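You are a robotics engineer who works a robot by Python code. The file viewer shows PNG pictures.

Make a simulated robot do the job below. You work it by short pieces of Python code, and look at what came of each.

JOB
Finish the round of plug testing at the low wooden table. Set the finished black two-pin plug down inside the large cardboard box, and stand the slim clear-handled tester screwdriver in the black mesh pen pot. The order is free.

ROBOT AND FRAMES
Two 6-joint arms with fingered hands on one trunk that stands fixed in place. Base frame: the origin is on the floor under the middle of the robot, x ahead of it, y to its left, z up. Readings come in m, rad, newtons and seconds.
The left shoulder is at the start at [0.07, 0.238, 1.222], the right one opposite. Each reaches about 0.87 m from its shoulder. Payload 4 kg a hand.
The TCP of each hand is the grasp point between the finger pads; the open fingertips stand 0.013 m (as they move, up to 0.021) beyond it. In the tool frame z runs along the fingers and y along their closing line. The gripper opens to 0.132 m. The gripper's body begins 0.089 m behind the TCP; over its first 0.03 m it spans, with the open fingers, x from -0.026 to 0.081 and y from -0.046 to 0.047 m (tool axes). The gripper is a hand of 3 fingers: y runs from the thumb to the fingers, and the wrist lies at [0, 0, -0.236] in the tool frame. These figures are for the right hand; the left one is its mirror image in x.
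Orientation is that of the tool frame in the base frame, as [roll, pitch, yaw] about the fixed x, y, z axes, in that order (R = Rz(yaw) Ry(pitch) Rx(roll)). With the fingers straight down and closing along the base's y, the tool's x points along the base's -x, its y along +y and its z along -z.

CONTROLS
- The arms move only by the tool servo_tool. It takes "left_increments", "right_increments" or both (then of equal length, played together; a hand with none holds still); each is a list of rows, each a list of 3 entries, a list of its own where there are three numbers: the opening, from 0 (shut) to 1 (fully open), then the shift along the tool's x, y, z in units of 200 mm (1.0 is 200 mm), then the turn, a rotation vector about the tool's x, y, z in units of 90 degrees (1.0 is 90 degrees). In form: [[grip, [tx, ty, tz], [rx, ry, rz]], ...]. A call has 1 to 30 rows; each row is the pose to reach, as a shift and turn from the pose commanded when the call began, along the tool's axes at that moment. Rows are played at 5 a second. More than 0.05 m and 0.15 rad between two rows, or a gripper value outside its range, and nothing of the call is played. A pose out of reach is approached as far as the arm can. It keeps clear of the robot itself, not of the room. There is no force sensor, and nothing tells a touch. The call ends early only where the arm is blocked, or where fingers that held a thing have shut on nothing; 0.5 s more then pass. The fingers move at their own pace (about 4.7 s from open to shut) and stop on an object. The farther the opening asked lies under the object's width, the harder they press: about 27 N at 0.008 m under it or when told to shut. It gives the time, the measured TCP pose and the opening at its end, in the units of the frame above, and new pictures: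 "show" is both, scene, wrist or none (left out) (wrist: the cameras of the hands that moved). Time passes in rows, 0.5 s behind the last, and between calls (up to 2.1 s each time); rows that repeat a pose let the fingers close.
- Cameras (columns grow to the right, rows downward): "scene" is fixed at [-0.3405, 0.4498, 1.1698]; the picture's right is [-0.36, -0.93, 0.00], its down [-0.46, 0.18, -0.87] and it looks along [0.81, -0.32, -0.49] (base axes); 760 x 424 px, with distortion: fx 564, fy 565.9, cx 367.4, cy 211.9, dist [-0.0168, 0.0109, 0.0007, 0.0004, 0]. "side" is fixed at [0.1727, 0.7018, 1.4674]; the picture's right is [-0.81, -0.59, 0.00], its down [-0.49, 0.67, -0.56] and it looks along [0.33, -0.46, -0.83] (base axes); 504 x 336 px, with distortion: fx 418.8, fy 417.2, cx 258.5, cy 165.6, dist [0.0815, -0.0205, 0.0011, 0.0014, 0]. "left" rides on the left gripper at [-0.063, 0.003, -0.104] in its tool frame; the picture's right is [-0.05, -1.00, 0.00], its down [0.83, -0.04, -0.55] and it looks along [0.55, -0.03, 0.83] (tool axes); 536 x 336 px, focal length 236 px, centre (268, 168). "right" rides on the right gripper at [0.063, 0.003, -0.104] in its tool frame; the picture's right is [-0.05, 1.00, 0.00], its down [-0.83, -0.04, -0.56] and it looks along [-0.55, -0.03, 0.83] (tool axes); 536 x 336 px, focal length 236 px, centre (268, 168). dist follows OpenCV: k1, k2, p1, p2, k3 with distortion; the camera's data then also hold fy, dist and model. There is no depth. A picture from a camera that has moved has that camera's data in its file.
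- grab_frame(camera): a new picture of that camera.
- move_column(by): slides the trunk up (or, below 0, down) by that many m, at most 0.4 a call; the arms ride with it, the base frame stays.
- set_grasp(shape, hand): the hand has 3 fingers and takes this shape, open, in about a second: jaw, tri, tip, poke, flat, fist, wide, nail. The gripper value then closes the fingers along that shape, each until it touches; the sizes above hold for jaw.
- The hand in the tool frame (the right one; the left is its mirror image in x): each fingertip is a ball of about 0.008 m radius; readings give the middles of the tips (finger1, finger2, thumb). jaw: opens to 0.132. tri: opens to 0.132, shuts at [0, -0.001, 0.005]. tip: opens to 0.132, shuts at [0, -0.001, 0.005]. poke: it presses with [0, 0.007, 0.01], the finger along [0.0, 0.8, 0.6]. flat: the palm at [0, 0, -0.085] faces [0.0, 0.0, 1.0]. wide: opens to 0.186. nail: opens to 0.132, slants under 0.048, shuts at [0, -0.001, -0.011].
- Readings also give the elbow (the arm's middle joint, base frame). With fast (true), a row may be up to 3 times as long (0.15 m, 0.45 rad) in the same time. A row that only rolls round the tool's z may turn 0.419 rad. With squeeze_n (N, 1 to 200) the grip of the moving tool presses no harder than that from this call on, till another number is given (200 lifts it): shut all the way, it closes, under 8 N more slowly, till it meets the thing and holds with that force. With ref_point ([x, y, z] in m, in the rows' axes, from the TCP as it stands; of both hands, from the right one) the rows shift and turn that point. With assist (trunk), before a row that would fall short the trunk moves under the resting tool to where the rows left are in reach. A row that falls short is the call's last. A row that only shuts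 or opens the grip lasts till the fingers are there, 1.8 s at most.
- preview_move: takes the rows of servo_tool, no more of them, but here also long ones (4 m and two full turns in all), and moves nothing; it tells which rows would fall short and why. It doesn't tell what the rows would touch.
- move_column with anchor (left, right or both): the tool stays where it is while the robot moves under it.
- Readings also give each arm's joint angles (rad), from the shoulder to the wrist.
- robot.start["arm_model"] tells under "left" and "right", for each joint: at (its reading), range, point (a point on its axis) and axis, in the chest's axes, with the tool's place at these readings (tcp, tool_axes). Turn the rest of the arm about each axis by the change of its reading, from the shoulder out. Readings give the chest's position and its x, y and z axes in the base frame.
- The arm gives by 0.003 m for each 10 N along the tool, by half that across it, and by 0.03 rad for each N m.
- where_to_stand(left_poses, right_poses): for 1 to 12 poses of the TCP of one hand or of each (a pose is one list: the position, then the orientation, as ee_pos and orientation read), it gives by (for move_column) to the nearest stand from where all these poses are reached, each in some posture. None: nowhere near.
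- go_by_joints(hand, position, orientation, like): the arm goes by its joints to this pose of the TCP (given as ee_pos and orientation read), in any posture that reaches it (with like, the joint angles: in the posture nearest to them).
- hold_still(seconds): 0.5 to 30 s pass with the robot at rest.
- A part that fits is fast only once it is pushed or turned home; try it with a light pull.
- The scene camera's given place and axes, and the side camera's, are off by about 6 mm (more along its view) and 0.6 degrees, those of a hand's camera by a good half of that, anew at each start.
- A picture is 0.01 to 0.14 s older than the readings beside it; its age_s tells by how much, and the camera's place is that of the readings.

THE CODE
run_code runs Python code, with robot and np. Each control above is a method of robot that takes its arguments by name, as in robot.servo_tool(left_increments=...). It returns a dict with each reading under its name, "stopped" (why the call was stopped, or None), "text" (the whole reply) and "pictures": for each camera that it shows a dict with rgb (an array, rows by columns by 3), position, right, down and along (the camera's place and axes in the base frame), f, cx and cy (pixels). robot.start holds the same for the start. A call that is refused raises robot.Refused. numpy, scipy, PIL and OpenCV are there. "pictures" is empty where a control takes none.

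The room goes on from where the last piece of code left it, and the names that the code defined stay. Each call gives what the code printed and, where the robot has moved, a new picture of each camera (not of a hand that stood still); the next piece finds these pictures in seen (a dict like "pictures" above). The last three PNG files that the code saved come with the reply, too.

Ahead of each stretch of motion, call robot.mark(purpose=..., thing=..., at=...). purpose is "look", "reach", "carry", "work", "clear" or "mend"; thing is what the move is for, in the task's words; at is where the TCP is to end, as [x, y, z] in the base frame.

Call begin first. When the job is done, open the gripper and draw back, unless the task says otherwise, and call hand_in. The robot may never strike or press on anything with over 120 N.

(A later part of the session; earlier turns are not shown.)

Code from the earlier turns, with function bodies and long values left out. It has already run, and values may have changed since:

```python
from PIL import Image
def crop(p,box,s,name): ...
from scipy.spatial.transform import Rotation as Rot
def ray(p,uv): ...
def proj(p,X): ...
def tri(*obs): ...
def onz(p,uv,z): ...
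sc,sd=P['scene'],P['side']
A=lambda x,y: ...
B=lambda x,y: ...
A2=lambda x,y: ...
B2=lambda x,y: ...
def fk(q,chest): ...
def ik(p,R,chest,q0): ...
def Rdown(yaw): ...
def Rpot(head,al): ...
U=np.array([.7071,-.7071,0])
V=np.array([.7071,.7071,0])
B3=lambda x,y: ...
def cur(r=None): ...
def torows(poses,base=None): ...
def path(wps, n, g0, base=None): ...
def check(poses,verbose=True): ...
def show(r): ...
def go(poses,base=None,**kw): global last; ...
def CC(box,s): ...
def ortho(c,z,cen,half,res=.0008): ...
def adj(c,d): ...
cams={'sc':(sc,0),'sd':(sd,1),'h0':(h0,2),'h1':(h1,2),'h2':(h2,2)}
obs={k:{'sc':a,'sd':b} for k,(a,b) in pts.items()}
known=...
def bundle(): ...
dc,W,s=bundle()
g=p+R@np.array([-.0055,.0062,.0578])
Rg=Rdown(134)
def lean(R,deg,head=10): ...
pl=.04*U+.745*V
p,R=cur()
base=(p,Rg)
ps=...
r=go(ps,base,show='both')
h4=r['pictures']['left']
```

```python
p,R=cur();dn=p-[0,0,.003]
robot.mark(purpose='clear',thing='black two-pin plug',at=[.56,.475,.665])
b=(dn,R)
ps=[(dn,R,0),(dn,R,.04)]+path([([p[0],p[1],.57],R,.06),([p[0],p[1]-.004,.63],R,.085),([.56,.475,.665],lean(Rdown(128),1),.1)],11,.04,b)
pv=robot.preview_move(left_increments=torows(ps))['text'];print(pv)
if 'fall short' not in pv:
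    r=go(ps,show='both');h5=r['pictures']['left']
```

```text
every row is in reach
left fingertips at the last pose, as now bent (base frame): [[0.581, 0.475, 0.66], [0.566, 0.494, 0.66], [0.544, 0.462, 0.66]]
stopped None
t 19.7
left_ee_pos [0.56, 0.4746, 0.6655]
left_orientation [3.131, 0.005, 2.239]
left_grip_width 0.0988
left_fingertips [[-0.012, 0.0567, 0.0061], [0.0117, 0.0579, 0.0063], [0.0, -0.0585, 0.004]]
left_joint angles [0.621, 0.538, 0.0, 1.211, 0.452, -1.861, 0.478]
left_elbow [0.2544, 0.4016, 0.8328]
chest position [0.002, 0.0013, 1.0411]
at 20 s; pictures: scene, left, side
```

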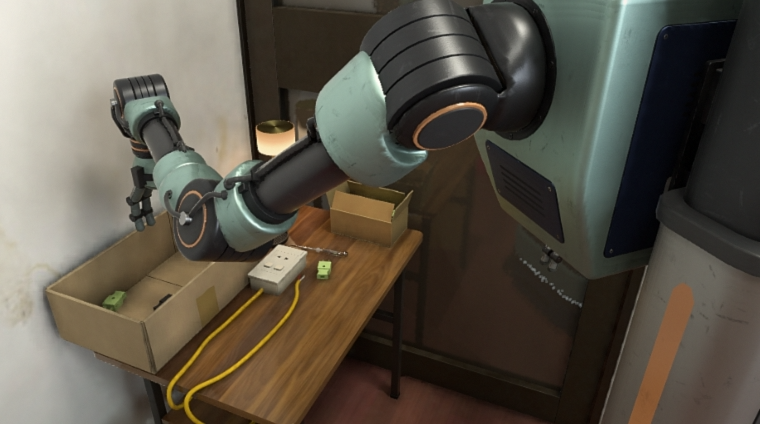

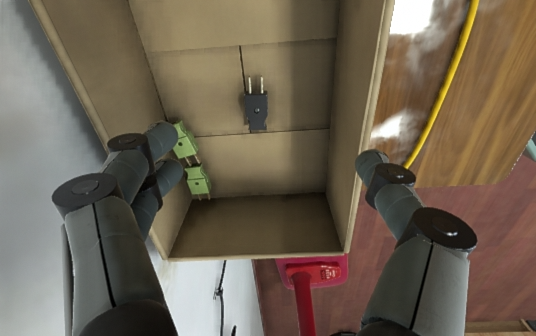

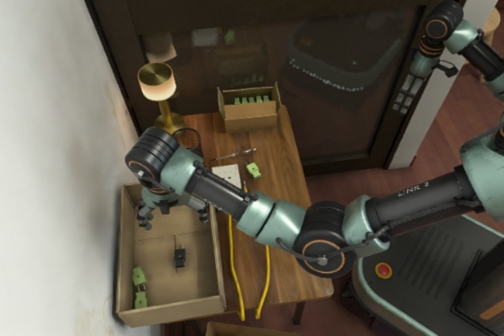

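```python
sca,sda=adj(sc,dc[0]),adj(sd,dc[1])
tip=onz(sda,B(422,424),.503);cap=onz(sda,B(748,343),.506);col=onz(sda,B(585,383),.505)
d=(tip-cap);L=np.linalg.norm(d);d/=L;yaw=np.degrees(np.arctan2(d[1],d[0]));print(tip,cap,col,L,yaw)
gs=cap+d*.03;Rs=Rdown(yaw);print(gs)
for k,X in dict(pin1=onz(sda,B(673,438),.508),pin2=onz(sda,B(700,425),.508),gFL=onz(sda,B(675,462),.516),gFR=onz(sda,B(730,437),.516),sock=W['sock FR'],sbR=W['smallbox top R'],sbL=W['smallbox bot L']).items():print(k,Rs.T@(X-gs))
ps=path([([.585,.33,.665],lean(Rdown(97),2),.07),([.612,.2,.635],Rdown(63),.04),([gs[0],gs[1],.565],Rs,.024)],20,.132)
check(ps);print(robot.preview_move(left_increments=torows(ps))['text'])
```

```text
[0.686  0.2355 0.503 ] [0.6032 0.1281 0.506 ] [0.6448 0.1823 0.505 ] 0.1356755097296616 52.38470540122617
[0.6215 0.1518 0.5053]
pin1 [ 0.0119 -0.0383 -0.0027]
pin2 [-0.     -0.0352 -0.0027]
gFL [ 0.0154 -0.055  -0.0107]
gFR [-0.0085 -0.0495 -0.0107]
sock [ 0.0407 -0.0544 -0.029 ]
sbR [-0.1064  0.0617 -0.0571]
sbL [0.0389 0.0851 0.0055]
[0.5611 0.4675 0.6655] 0.129 step 0.007 0.025 [ 0.62  0.52  1.22  0.44 -1.86  0.46] 0.0
[0.5629 0.4565 0.6655] 0.125 step 0.011 0.039 [ 0.61  0.5   1.24  0.43 -1.87  0.44] 0.0
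[0.5653 0.442  0.6655] 0.119 step 0.015 0.051 [ 0.61  0.47  1.27  0.4  -1.88  0.41] 0.0
[0.5681 0.4247 0.6654] 0.111 step 0.018 0.063 [ 0.6   0.44  1.29  0.38 -1.9   0.37] 0.0
[0.5715 0.4051 0.6654] 0.103 step 0.02 0.073 [ 0.6   0.4   1.32  0.34 -1.91  0.31] 0.0
[0.5752 0.3837 0.6653] 0.094 step 0.022 0.082 [ 0.6   0.35  1.34  0.3  -1.92  0.25] 0.0
[0.5792 0.361  0.6652] 0.084 step 0.023 0.089 [ 0.61  0.29  1.35  0.25 -1.93  0.18] 0.0
[0.5836 0.3376 0.6651] 0.073 step 0.024 0.095 [ 0.61  0.24  1.36  0.21 -1.94  0.1 ] 0.0
[0.5882 0.3136 0.6644] 0.066 step 0.024 0.102 [ 0.62  0.18  1.35  0.16 -1.94  0.01] 0.0
[0.5932 0.2888 0.6617] 0.061 step 0.025 0.112 [ 0.64  0.12  1.33  0.1  -1.94 -0.09] 0.0
[0.5984 0.2644 0.6572] 0.056 step 0.025 0.115 [ 0.65  0.06  1.29  0.05 -1.93 -0.19] 0.0
[0.6033 0.2414 0.6512] 0.051 step 0.024 0.11 [ 0.67  0.01  1.24  0.01 -1.9  -0.29] 0.0
[0.6077 0.2208 0.6442] 0.046 step 0.022 0.096 [ 0.69 -0.04  1.19 -0.03 -1.88 -0.37] 0.0
[0.6113 0.2033 0.6366] 0.041 step 0.019 0.077 [ 0.7  -0.07  1.14 -0.06 -1.84 -0.43] 0.0
[0.6142 0.1889 0.6268] 0.037 step 0.018 0.058 [ 0.71 -0.1   1.1  -0.08 -1.81 -0.47] 0.0
[0.6166 0.177  0.6126] 0.033 step 0.019 0.047 [ 0.71 -0.12  1.04 -0.09 -1.75 -0.5 ] 0.0
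[0.6185 0.1674 0.5972] 0.03 step 0.018 0.037 [ 0.72 -0.14  0.97 -0.1  -1.7  -0.52] 0.0
[0.6199 0.1601 0.5832] 0.027 step 0.016 0.027 [ 0.73 -0.15  0.91 -0.11 -1.65 -0.54] 0.0
[0.6209 0.155  0.5721] 0.025 step 0.012 0.018 [ 0.74 -0.15  0.86 -0.11 -1.6  -0.55] 0.0
[0.6215 0.1518 0.565 ] 0.024 step 0.008 0.011 [ 0.75 -0.16  0.82 -0.11 -1.58 -0.55] 0.0
every row is in reach
left fingertips at the last pose, as now bent (base frame): [[0.659, 0.107, 0.558], [0.675, 0.126, 0.558], [0.575, 0.188, 0.56]]
at 20 s; pictures: scene, side
```

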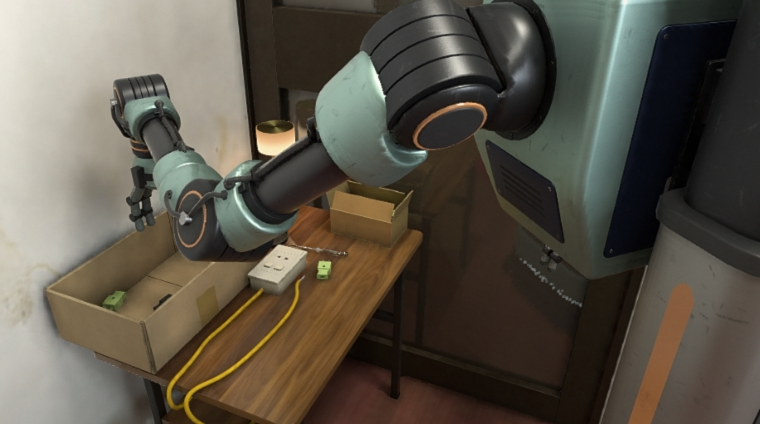

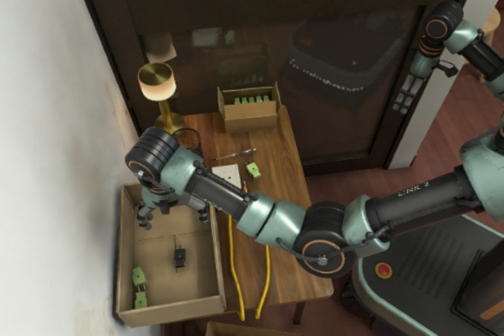

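```python
robot.mark(purpose='reach',thing='tester screwdriver',at=[float(gs[0]),float(gs[1]),.555])
last=robot.set_grasp(shape='nail',hand='left');show(last)
ps=path([([.585,.33,.665],lean(Rdown(97),2),.07),([.612,.2,.635],Rdown(63),.04),([gs[0],gs[1],.555],Rs,.024)],20,.132)
r=go(ps,show='both');h6=r['pictures']['left'];h6a=adj(h6,dc[2])
crop(h6,(168,40,368,260),5,'a.png');crop(r['pictures']['scene'],(240,160,400,290),7,'b.png');crop(r['pictures']['side'],(170,70,310,200),7,'c.png')
```

```text
stopped None
t 20.6
left_ee_pos [0.5598, 0.4746, 0.6651]
left_orientation [3.132, 0.005, 2.239]
left_grip_width 0.1281
left_fingertips [[-0.0125, 0.0728, 0.0057], [0.0114, 0.0735, 0.0049], [-0.0004, -0.0756, 0.0042]]
left_joint angles [0.62, 0.538, 0.0, 1.211, 0.452, -1.861, 0.478]
left_elbow [0.2544, 0.4016, 0.8328]
chest position [0.002, 0.0013, 1.0411]
stopped None
t 25.7
left_ee_pos [0.6229, 0.1525, 0.5542]
left_orientation [-3.139, -0.007, 0.922]
left_grip_width 0.0234
left_fingertips [[-0.0127, 0.0201, -0.0113], [0.0124, 0.02, -0.0117], [0.0005, -0.021, -0.0129]]
left_joint angles [0.749, -0.154, 0.0, 0.791, -0.119, -1.543, -0.543]
left_elbow [0.3058, 0.19, 0.8307]
chest position [0.0022, -0.0014, 1.0413]
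Traceback (most recent call last):
  File "code17", line 6, in <module>
    crop(h6,(168,40,368,260),5,'a.png');crop(r['pictures']['scene'],(240,160,400,290),7,'b.png');crop(r['pictures']['side'],(170,70,310,200),7,'c.png')
                                                                                                      ~~~~~~~~~~~~~^^^^^^^^
KeyError: 'side'
at 26 s; pictures: scene, left, side, a.png, b.png
```

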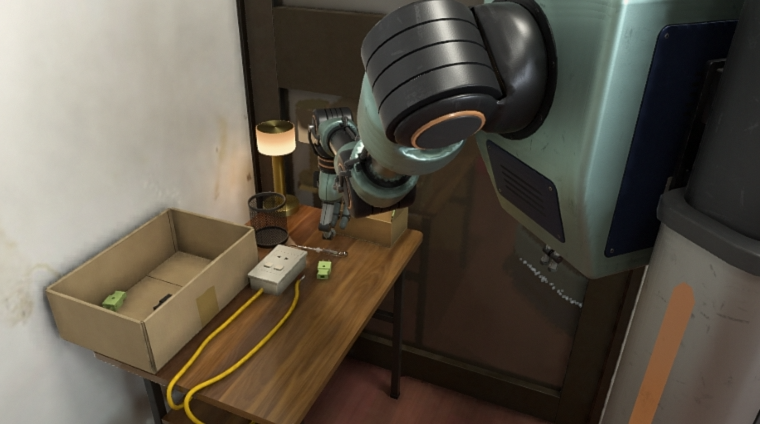

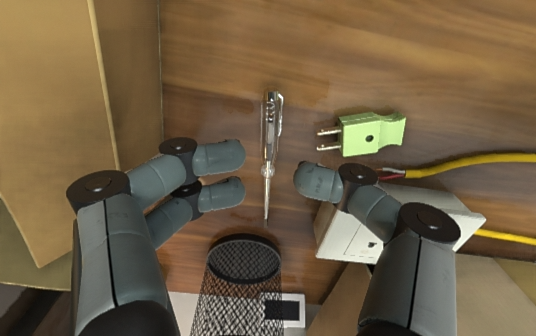

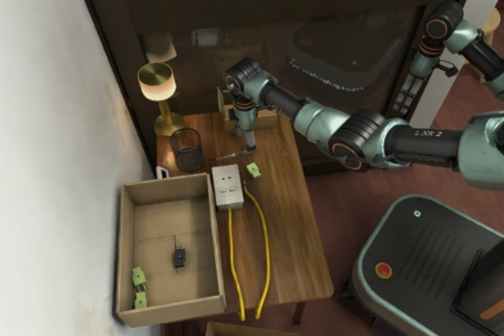

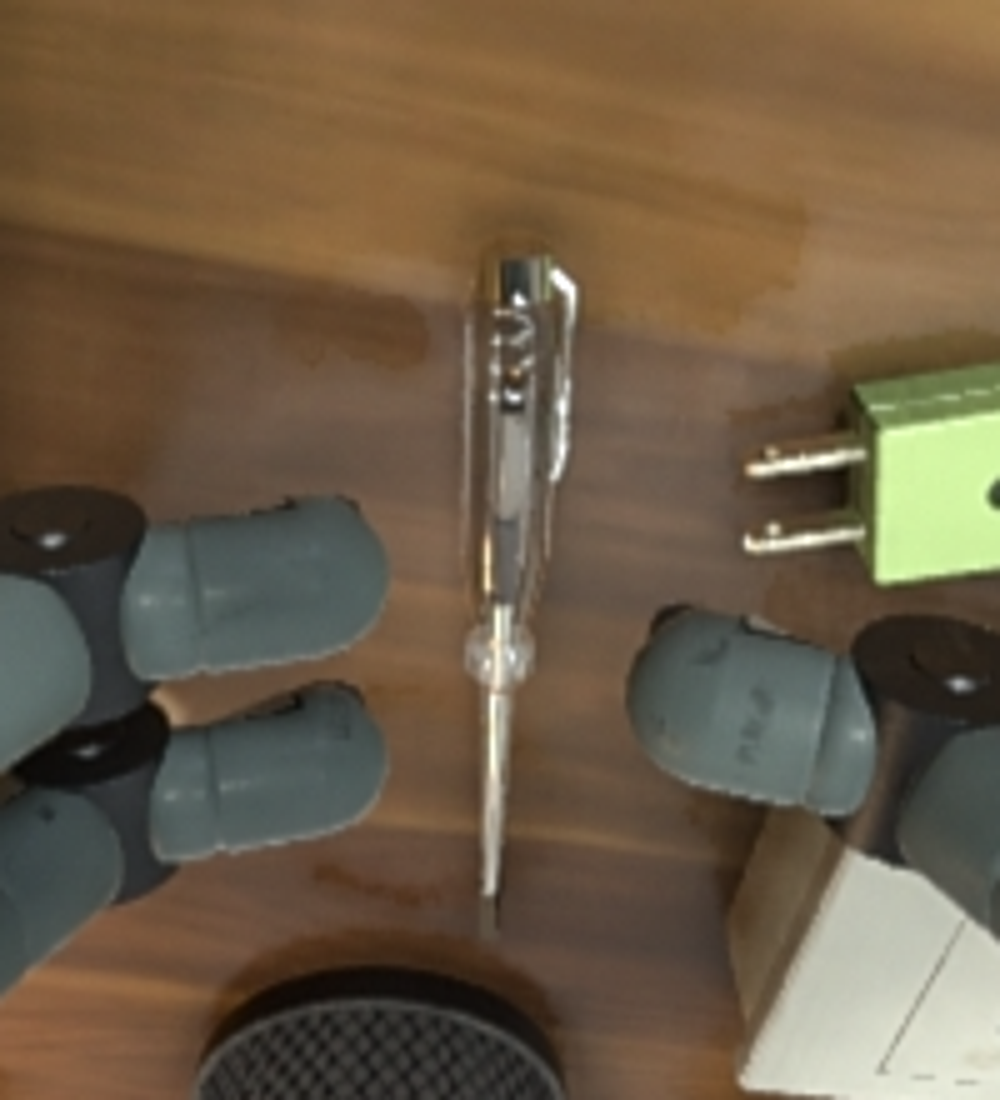

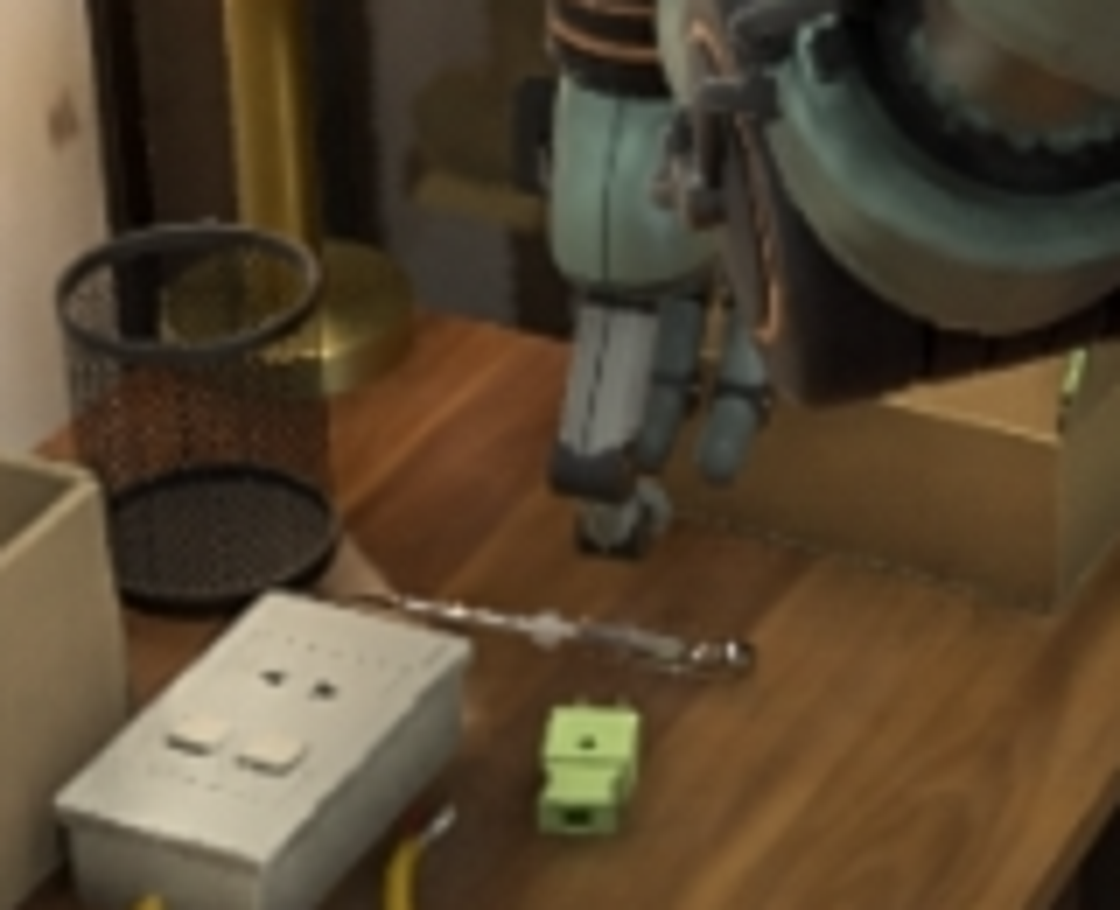

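```python
C6=CC((168,40),5);p,R=cur()
for k,(uv,z) in dict(capend=((518,254),.506),capL=((485,280),.506),capR=((550,280),.506),hL=((466,330),.506),hR=((560,330),.506),hL2=((464,550),.506),hR2=((548,550),.506),clipout=((577,295),.506),clipend=((553,485),.506),col=((499,655),.505),colL=((465,655),.505),colR=((535,655),.505),tip=((490,938),.504),pin1=((745,470),.508),pin2=((742,545),.508),gF1=((877,428),.516),gF2=((875,583),.516),sock=((742,1085),.535)).items():
    X=onz(h6a,C6(*uv),z);print(k,X,R.T@(X-p))
tips6=np.array(last['left_fingertips'])@R.T+p
print((proj(h6a,tips6)+.5-[168,40])*5-.5)
print('thumb distal joint disc', [R.T@(onz(h6a,C6(950,670),z)-p) for z in (.57,.575,.58)])
crop(h6,(170,200,350,336),6,'a.png');crop(h6,(240,80,310,190),10,'b.png');crop(h6,(60,100,480,280),3,'c.png')
```

```text
capend [0.6053 0.1324 0.506 ] [-0.027  -0.0018  0.048 ]
capL [0.6108 0.1327 0.506 ] [-0.0234  0.0025  0.048 ]
capR [0.6037 0.1377 0.506 ] [-0.0237 -0.0062  0.0481]
hL [0.6169 0.1368 0.506 ] [-0.0165  0.0049  0.0481]
hR [0.6064 0.1442 0.506 ] [-0.017  -0.008   0.0481]
hL2 [0.6374 0.1645 0.506 ] [0.018  0.0044 0.0483]
hR2 [0.6269 0.1719 0.506 ] [ 0.0176 -0.0085  0.0483]
clipout [0.6019 0.1414 0.506 ] [-0.0219 -0.01    0.0481]
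clipend [0.6201 0.1632 0.506 ] [ 0.0065 -0.0085  0.0483]
col [0.6446 0.1842 0.505 ] [ 0.038  -0.0017  0.0495]
colL [0.6491 0.181  0.505 ] [0.0382 0.0038 0.0495]
colR [0.6398 0.1876 0.505 ] [ 0.0378 -0.0076  0.0495]
tip [0.6852 0.2392 0.504 ] [ 0.1063 -0.0026  0.051 ]
pin1 [0.5955 0.1764 0.508 ] [ 0.0022 -0.0361  0.0463]
pin2 [0.6019 0.1872 0.508 ] [ 0.0146 -0.0376  0.0464]
gF1 [0.5773 0.1769 0.516 ] [-0.0083 -0.051   0.0383]
gF2 [0.588  0.1993 0.516 ] [ 0.0159 -0.056   0.0385]
sock [0.6509 0.2677 0.535 ] [ 0.1086 -0.0472  0.0201]
[[296.8224 569.0179]
 [310.5023 772.8662]
 [705.5812 700.4653]]
thumb distal joint disc [array([-0.006 , -0.0437, -0.0157]), array([-0.0095, -0.0412, -0.0208]), array([-0.0129, -0.0387, -0.0258])]
at 26 s; pictures: a.png, b.png, c.png
```

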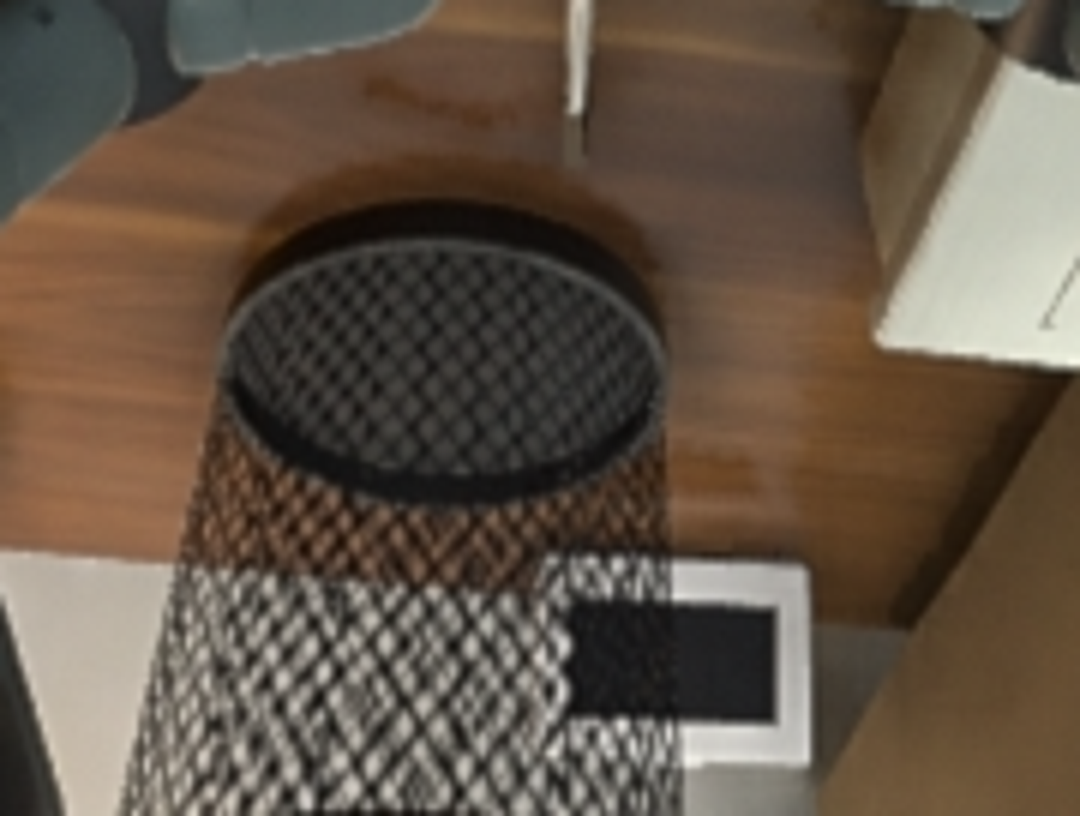

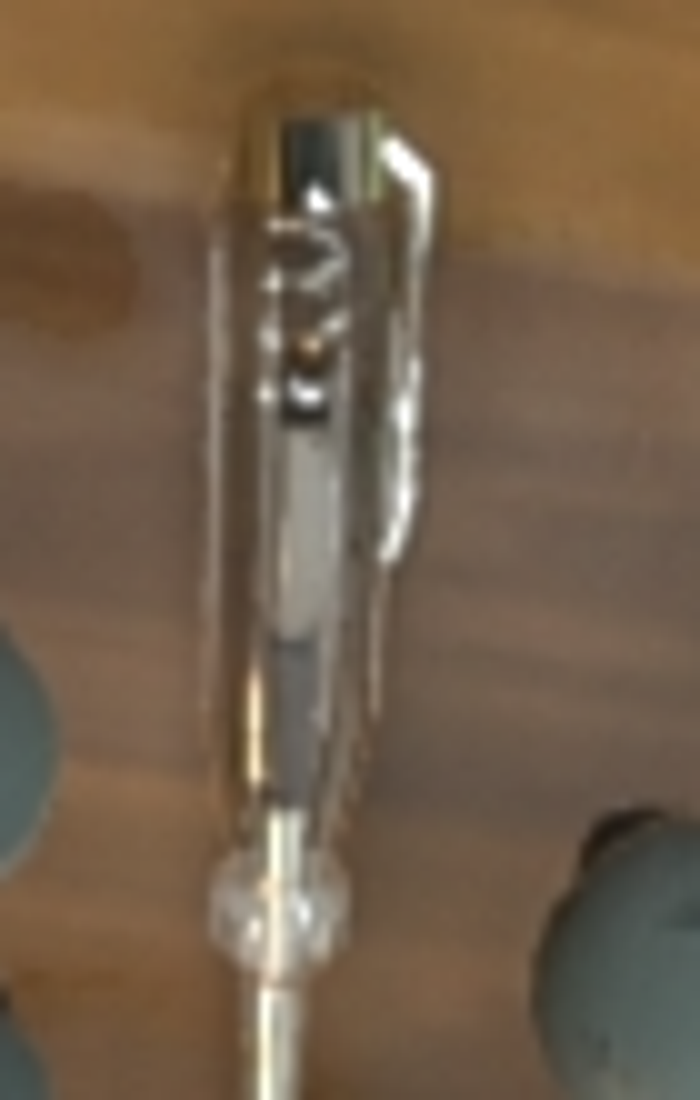

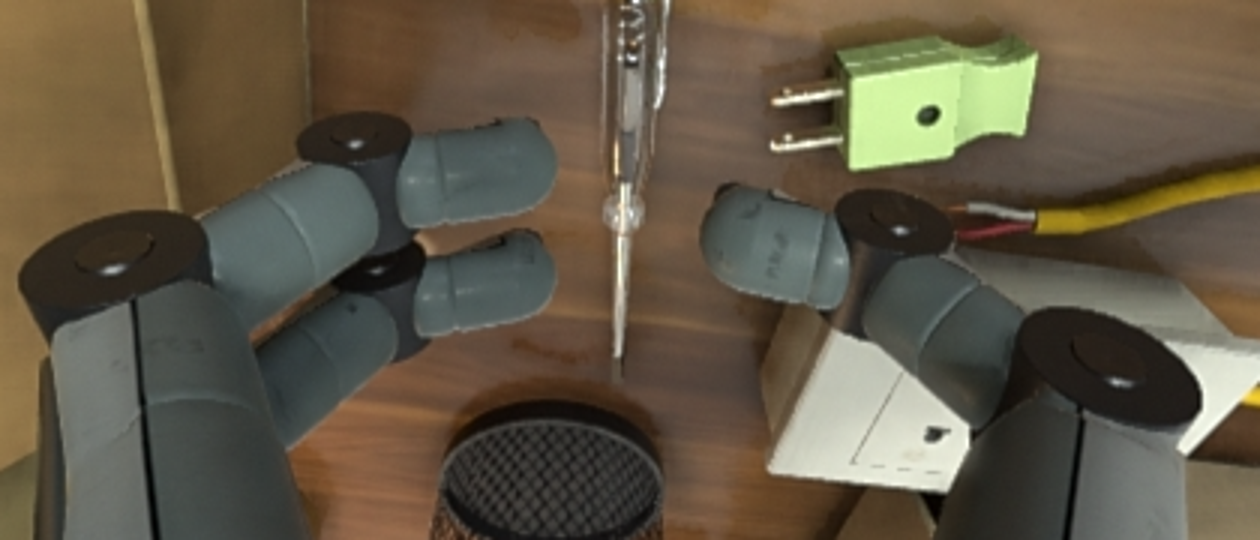

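```python
cams['h6']=(h6,2);F6=CC((60,100),3)
obs['grn screw']['h6']=F6(928,115);obs['sd collar']['h6']=C6(499,655);obs['sock FL']['h6']=C6(742,1085);obs['cable end']['h6']=F6(1037,222)
known+= [('h6',C6(305,578),tips6[0]),('h6',C6(314,765),tips6[1]),('h6',C6(710,700),tips6[2])]
dc,W,s=bundle();print(dc,np.sqrt(np.mean(s.fun**2)))
for k in ['grn screw','sd collar','sd cap','sock FL','cable end','smallbox bot L','smallbox bot R','sock NR bot','pot top','pot bot']:print(k,W[k])
h6a=adj(h6,dc[2]);sca,sda=adj(sc,dc[0]),adj(sd,dc[1])
capw=onz(h6a,C6(518,254),.5065);tipw=onz(h6a,C6(490,938),.504);d=tipw-capw;d[2]=0;d/=np.linalg.norm(d)
Rs=Rdown(np.degrees(np.arctan2(d[1],d[0])))
gs=capw+d*.023-Rs[:,1]*.0003;gs[2]=.500;print(gs,R.T@(gs-p))
robot.mark(purpose='reach',thing='tester screwdriver',at=gs.tolist())
ps=path([([gs[0],gs[1],.525],Rs,.024),(gs,Rs,.024)],8,.024)
r=go(ps,show='both');h7=r['pictures']['left']
crop(h7,(168,70,408,260),5,'a.png');crop(r['pictures']['scene'],(270,200,380,295),10,'b.png')
```

```text
[[-0.0042 -0.0027 -0.0047 -0.0025  0.0005 -0.0042]
 [ 0.0015 -0.003   0.0055 -0.     -0.006  -0.0007]
 [-0.0029 -0.0028 -0.0086  0.0006  0.0056  0.0075]] 0.703059762741514
grn screw [0.5669 0.1948 0.5165]
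sd collar [0.6448 0.1835 0.5053]
sd cap [0.6054 0.1354 0.5096]
sock FL [0.6507 0.2672 0.5349]
cable end [0.5528 0.2497 0.5059]
smallbox bot L [0.713  0.132  0.5003]
smallbox bot R [0.6054 0.0297 0.5002]
sock NR bot [0.5246 0.3001 0.4995]
pot top [0.7335 0.2684 0.5955]
pot bot [0.7352 0.2671 0.5041]
[0.6194 0.1502 0.5   ] [-0.0043 -0.0013  0.0542]
stopped None
t 27.6
left_ee_pos [0.6185, 0.1497, 0.5026]
left_orientation [-3.141, 0.002, 0.929]
left_grip_width 0.0233
left_fingertips [[-0.0127, 0.0201, -0.0113], [0.0124, 0.02, -0.0117], [0.0005, -0.021, -0.0129]]
left_joint angles [0.82, -0.143, 0.0, 0.49, -0.099, -1.314, -0.513]
left_elbow [0.3201, 0.1939, 0.847]
chest position [0.0018, -0.0017, 1.0414]
at 28 s; pictures: scene, left, side, a.png, b.png
```

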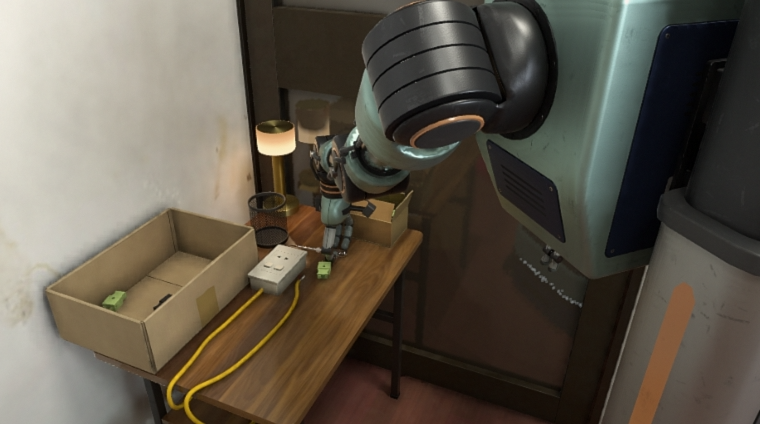

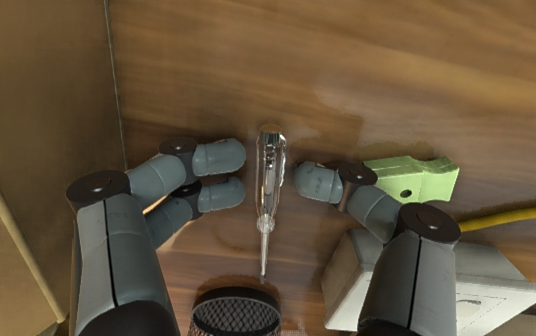

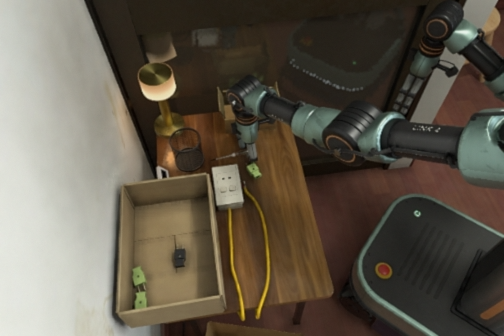

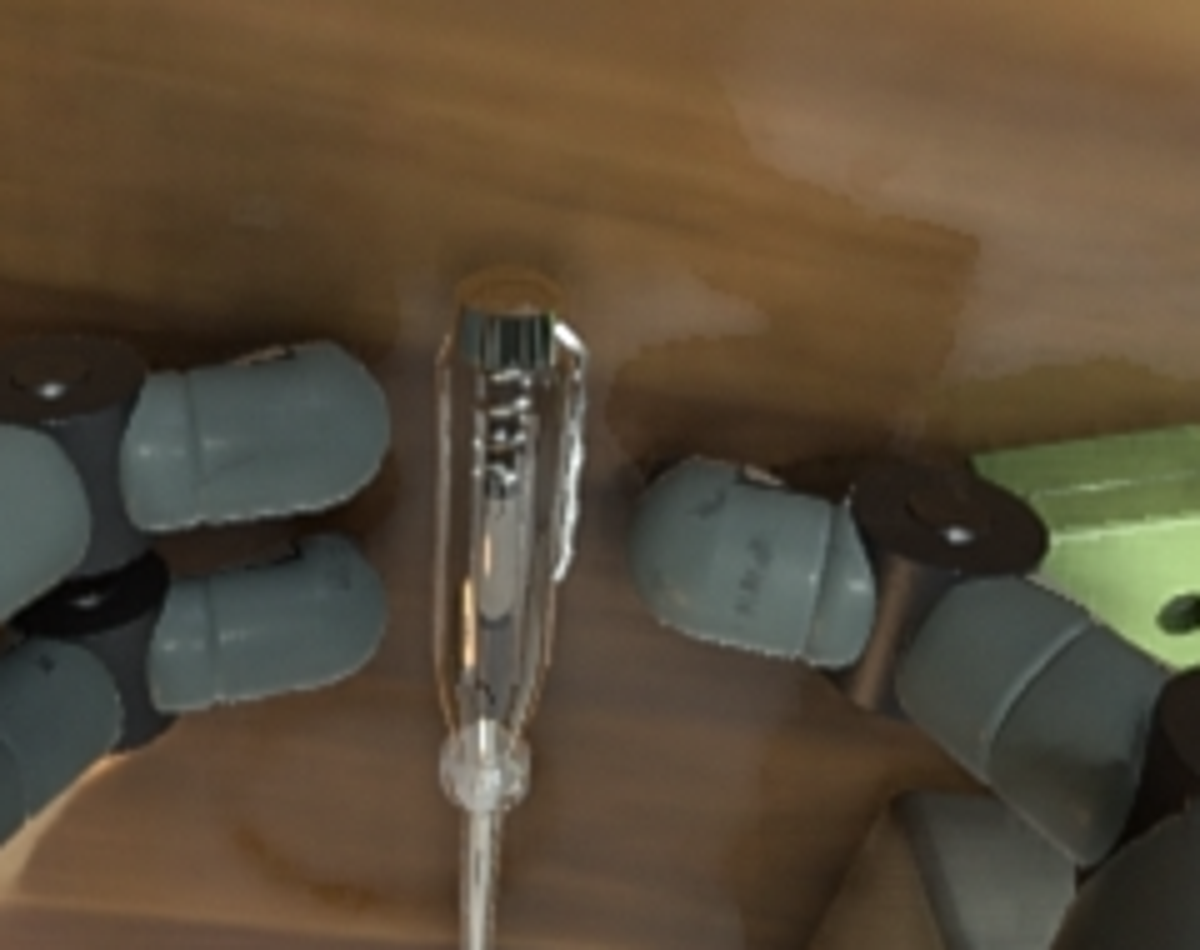

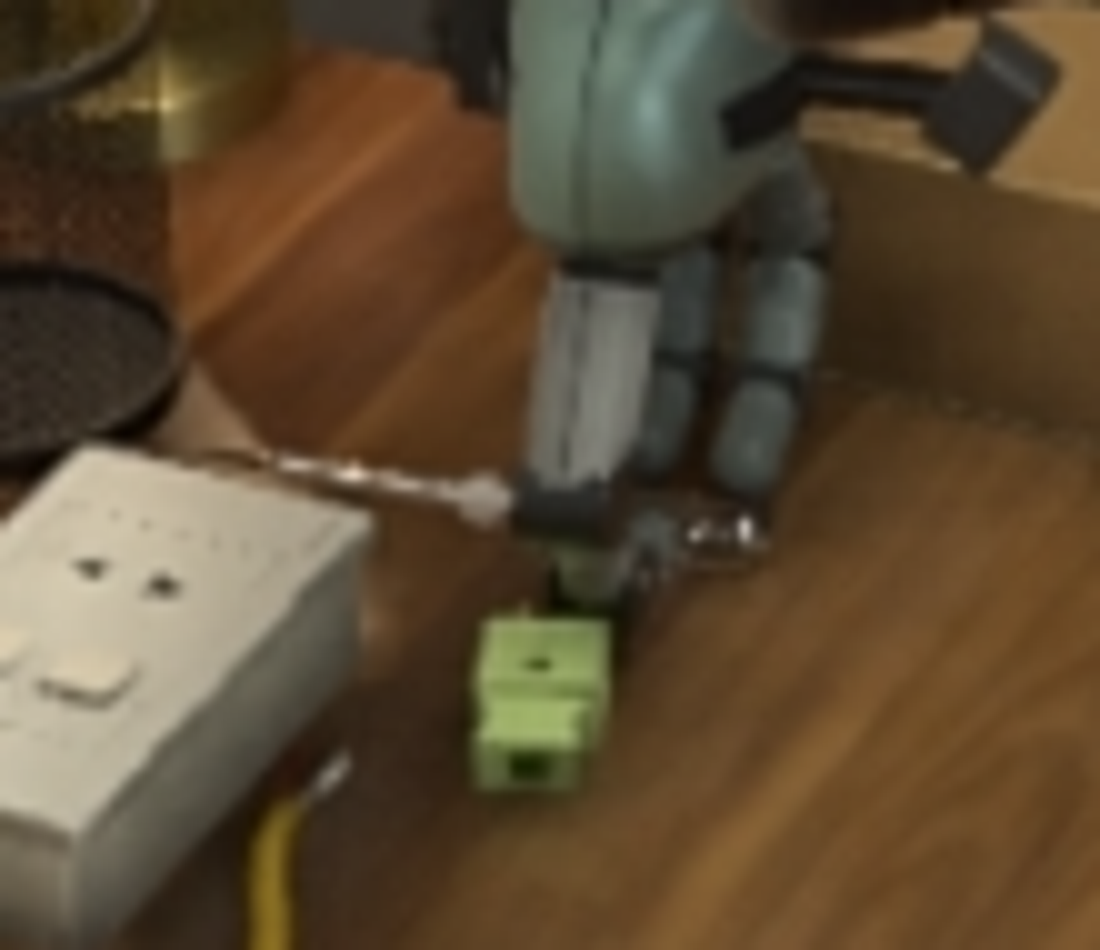

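```python
p6,R6=p,R;p,R=cur();h7a=adj(h7,dc[2]);C7=CC((168,70),5)
print('collar',(proj(h7a,W['sd collar'])+.5-[168,70])*5-.5,'seen (485,768)')
print('grn',(proj(h7a,W['grn screw'])+.5-[168,70])*5-.5,'seen (1190,613)')
print(tri((h6a,C6(499,655)),(h7a,C7(485,768))),tri((h6a,F6(928,115)),(h7a,C7(1190,613))),tri((h6a,C6(553,485)),(h7a,C7(558,582))),tri((h6a,C6(575,288)),(h7a,C7(584,350))))
for nm,uv in dict(f1=C6(357,503),f2=C6(360,692),th=C6(662,612)).items():
    print(nm,[(R6.T@(onz(h6a,uv,p6[2]-z)-p6)).round(4) for z in (-.004,-.002,0,.002)])
def enh(c,box,s,name,gam=.55):
    a=(255*(c/255.)**gam).astype(np.uint8);crop({'rgb':a},box,s,name)
hs=np.mean([robot.grab_frame(camera='left')['pictures']['left']['rgb'] for _ in range(3)],0)
enh(hs,(190,120,350,220),8,'a.png');enh(h6['rgb'],(190,120,350,220),8,'b.png')
enh(seen['side']['rgb'],(220,125,280,185),16,'c.png',.7)
```

```text
collar [[489.7378 776.0483]] seen (485,768)
grn [[1174.9506  623.145 ]] seen (1190,613)
(array([0.6466, 0.1856, 0.5014]), [0.0003, 0.0003]) (array([0.566 , 0.1952, 0.5158]), [0.0009, 0.0009]) (array([0.6215, 0.1636, 0.5032]), [0.0002, 0.0002]) (array([0.603 , 0.1401, 0.5038]), [0.0006, 0.0006])
f1 [array([-0.0164,  0.0158, -0.0042]), array([-0.0154,  0.016 , -0.0021]), array([-0.0143,  0.0162, -0.0001]), array([-0.0133,  0.0164,  0.0019])]
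f2 [array([ 0.007,  0.016, -0.004]), array([ 0.0085,  0.0162, -0.002 ]), array([0.0099, 0.0164, 0.    ]), array([0.0114, 0.0166, 0.002 ])]
th [array([-0.0048, -0.0161, -0.004 ]), array([-0.0035, -0.0165, -0.002 ]), array([-0.0023, -0.0169,  0.    ]), array([-0.001 , -0.0173,  0.002 ])]
at 28 s; pictures: a.png, b.png, c.png
```

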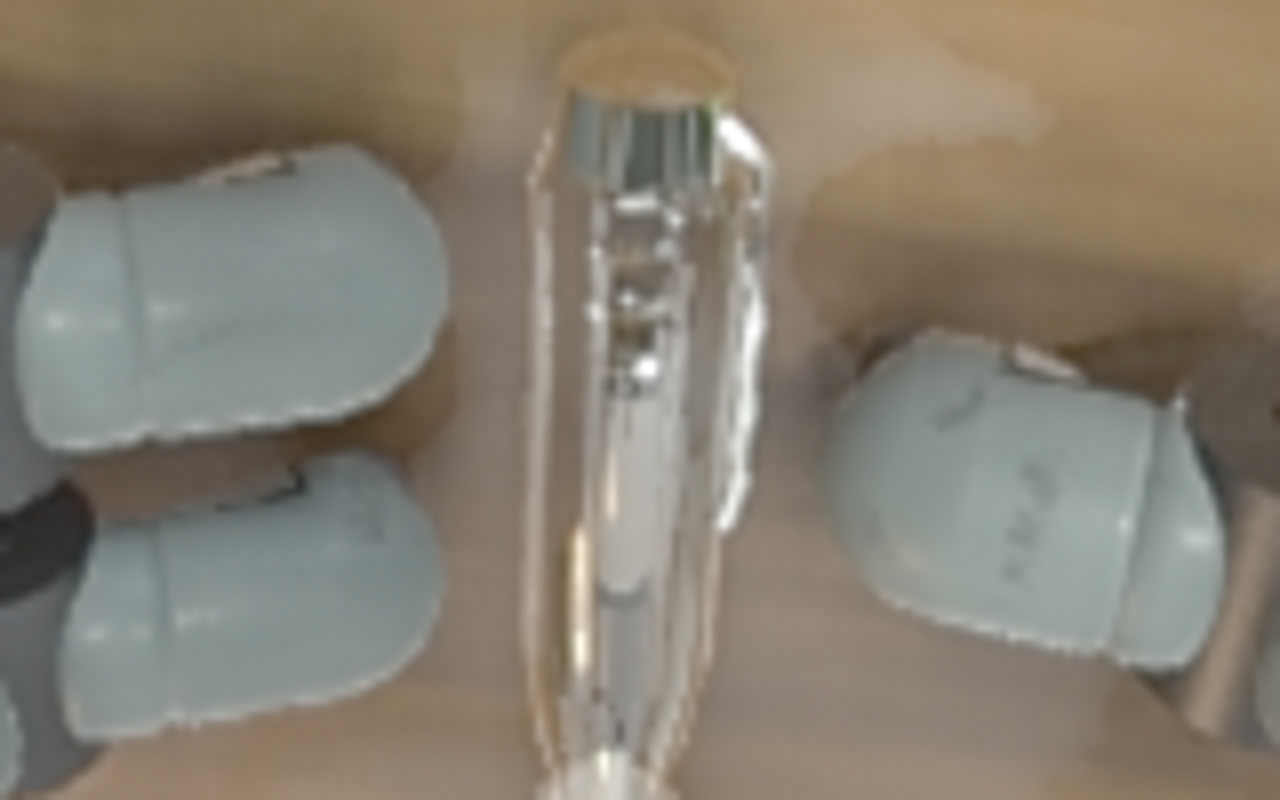

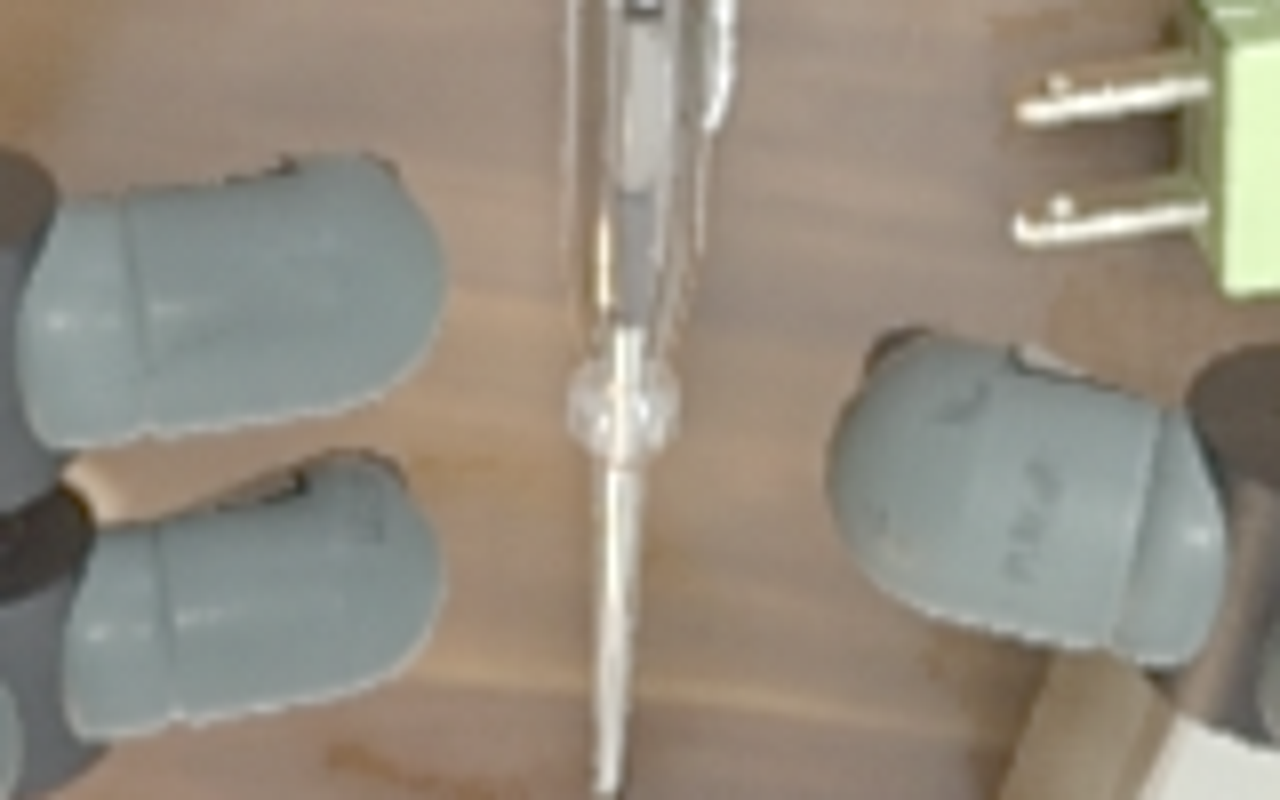

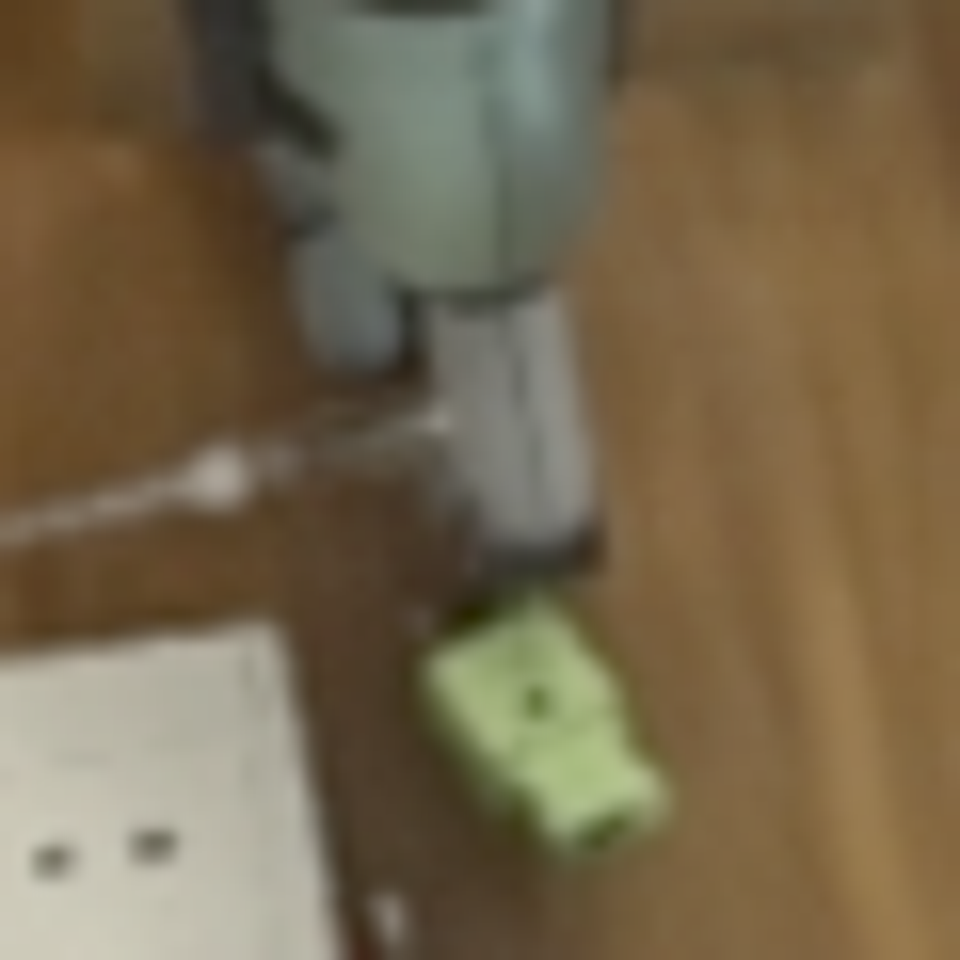

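```python
def gf(c,n=4):
    fr=[robot.grab_frame(camera=c) for _ in range(n)]
    o=dict(fr[-1]['pictures'][c]);o['rgb']=np.mean([f['pictures'][c]['rgb'] for f in fr],0).astype(np.uint8);return o
print(robot.grab_frame(camera='left')['text'])
sc7,sd7,h7=gf('scene'),gf('side'),gf('left')
def big(c,box,s):
    im=Image.fromarray(c['rgb']).crop(box);return np.array(im.resize((im.width*s,im.height*s),Image.BICUBIC))
Image.fromarray(np.vstack([np.hstack([big(c,(305,245,350,285),14) for c in (sc,sc7)]),np.hstack([big(c,(230,145,275,185),14) for c in (sd,sd7)])])).save('a.png')
h7a=adj(h7,dc[2])
Image.fromarray(np.hstack([ortho(c,.5,(.63,.16),.14,.0004) for c in (h6a,h7a)])).save('b.png')
```

```text
taken
at 28 s; pictures: a.png, b.png
```

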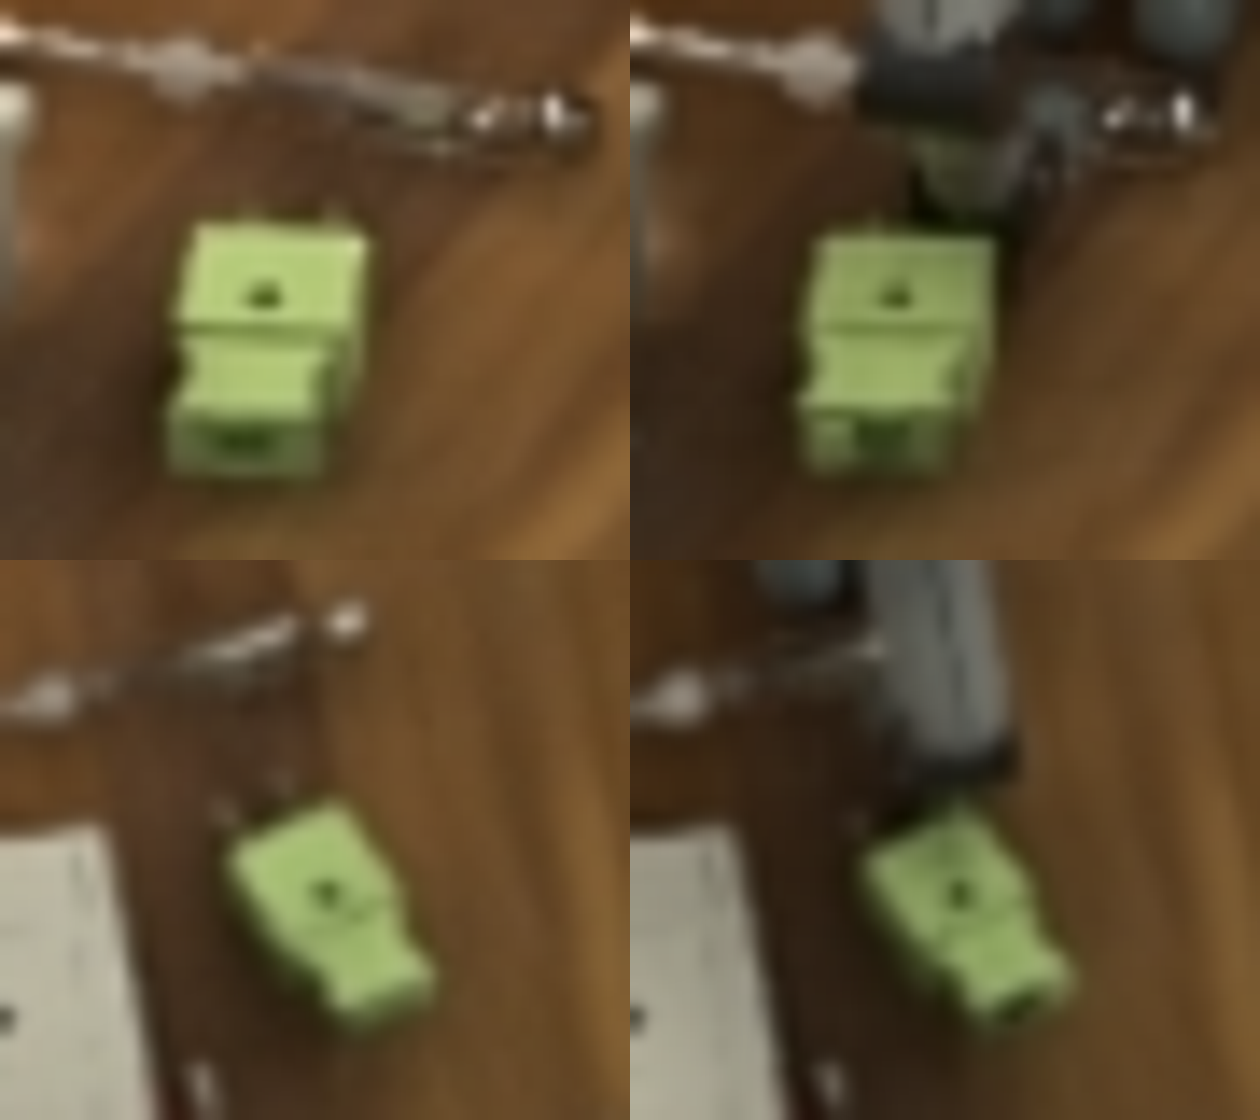

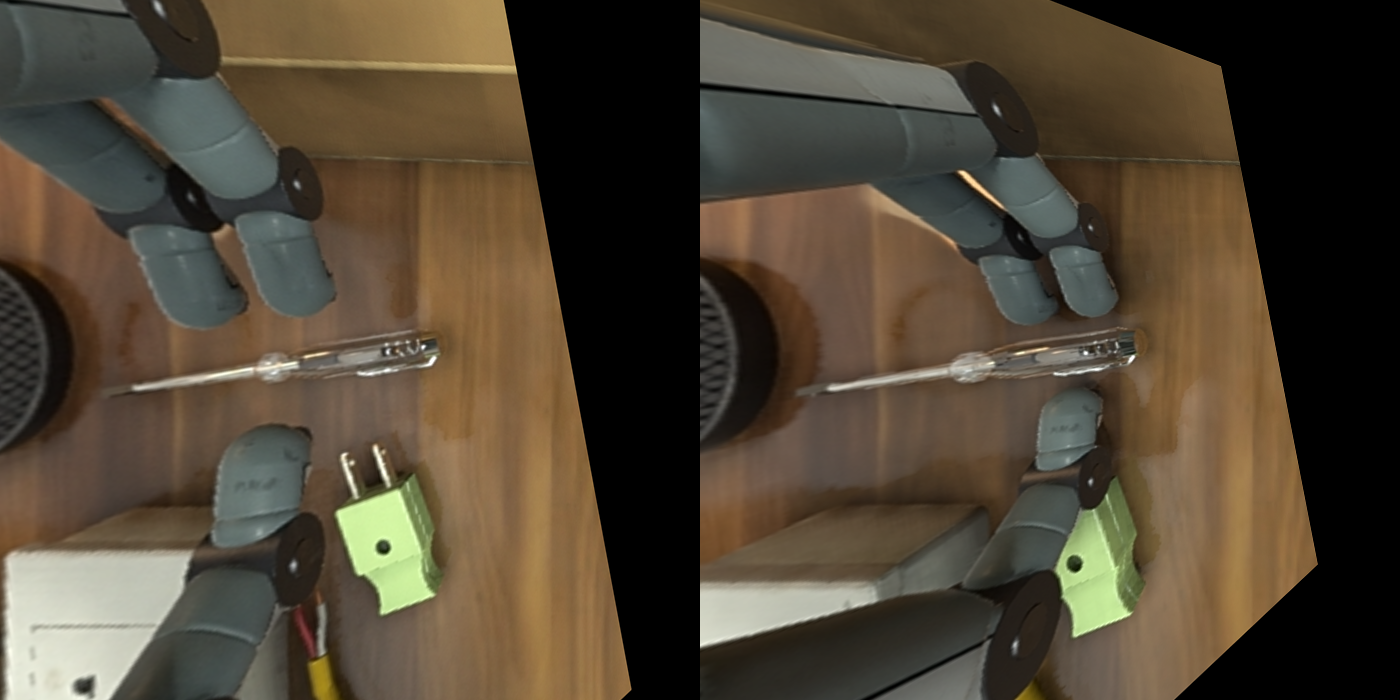

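```python
p,R=cur()
robot.mark(purpose='reach',thing='tester screwdriver',at=(p-[0,0,.003]).tolist())
r=go([(p-[0,0,.0005],R,.017),(p-[0,0,.0018],R,.017),(p-[0,0,.003],R,.017)],squeeze_n=5,show='both')
h8=r['pictures']['left'];h8a=adj(h8,dc[2])
enh(h8['rgb'],(190,120,350,220),8,'a.png')
Image.fromarray(np.hstack([big(c,(305,235,360,285),12) for c in (sc7,r['pictures']['scene'])])).save('b.png')
Image.fromarray(np.vstack([big(c,(100,110,480,300),3) for c in (h7,h8)])).save('c.png')
```

```text
stopped None
t 29.0
left_ee_pos [0.6179, 0.1507, 0.4974]
left_orientation [-3.14, 0.002, 0.929]
left_grip_width 0.0164
left_fingertips [[-0.0121, 0.016, -0.0116], [0.0119, 0.0159, -0.0111], [0.0001, -0.0177, -0.012]]
left_joint angles [0.834, -0.141, 0.0, 0.452, -0.096, -1.292, -0.511]
left_elbow [0.3259, 0.1905, 0.8475]
chest position [0.0021, -0.0015, 1.0413]
at 29 s; pictures: scene, left, side, a.png, b.png, c.png
```

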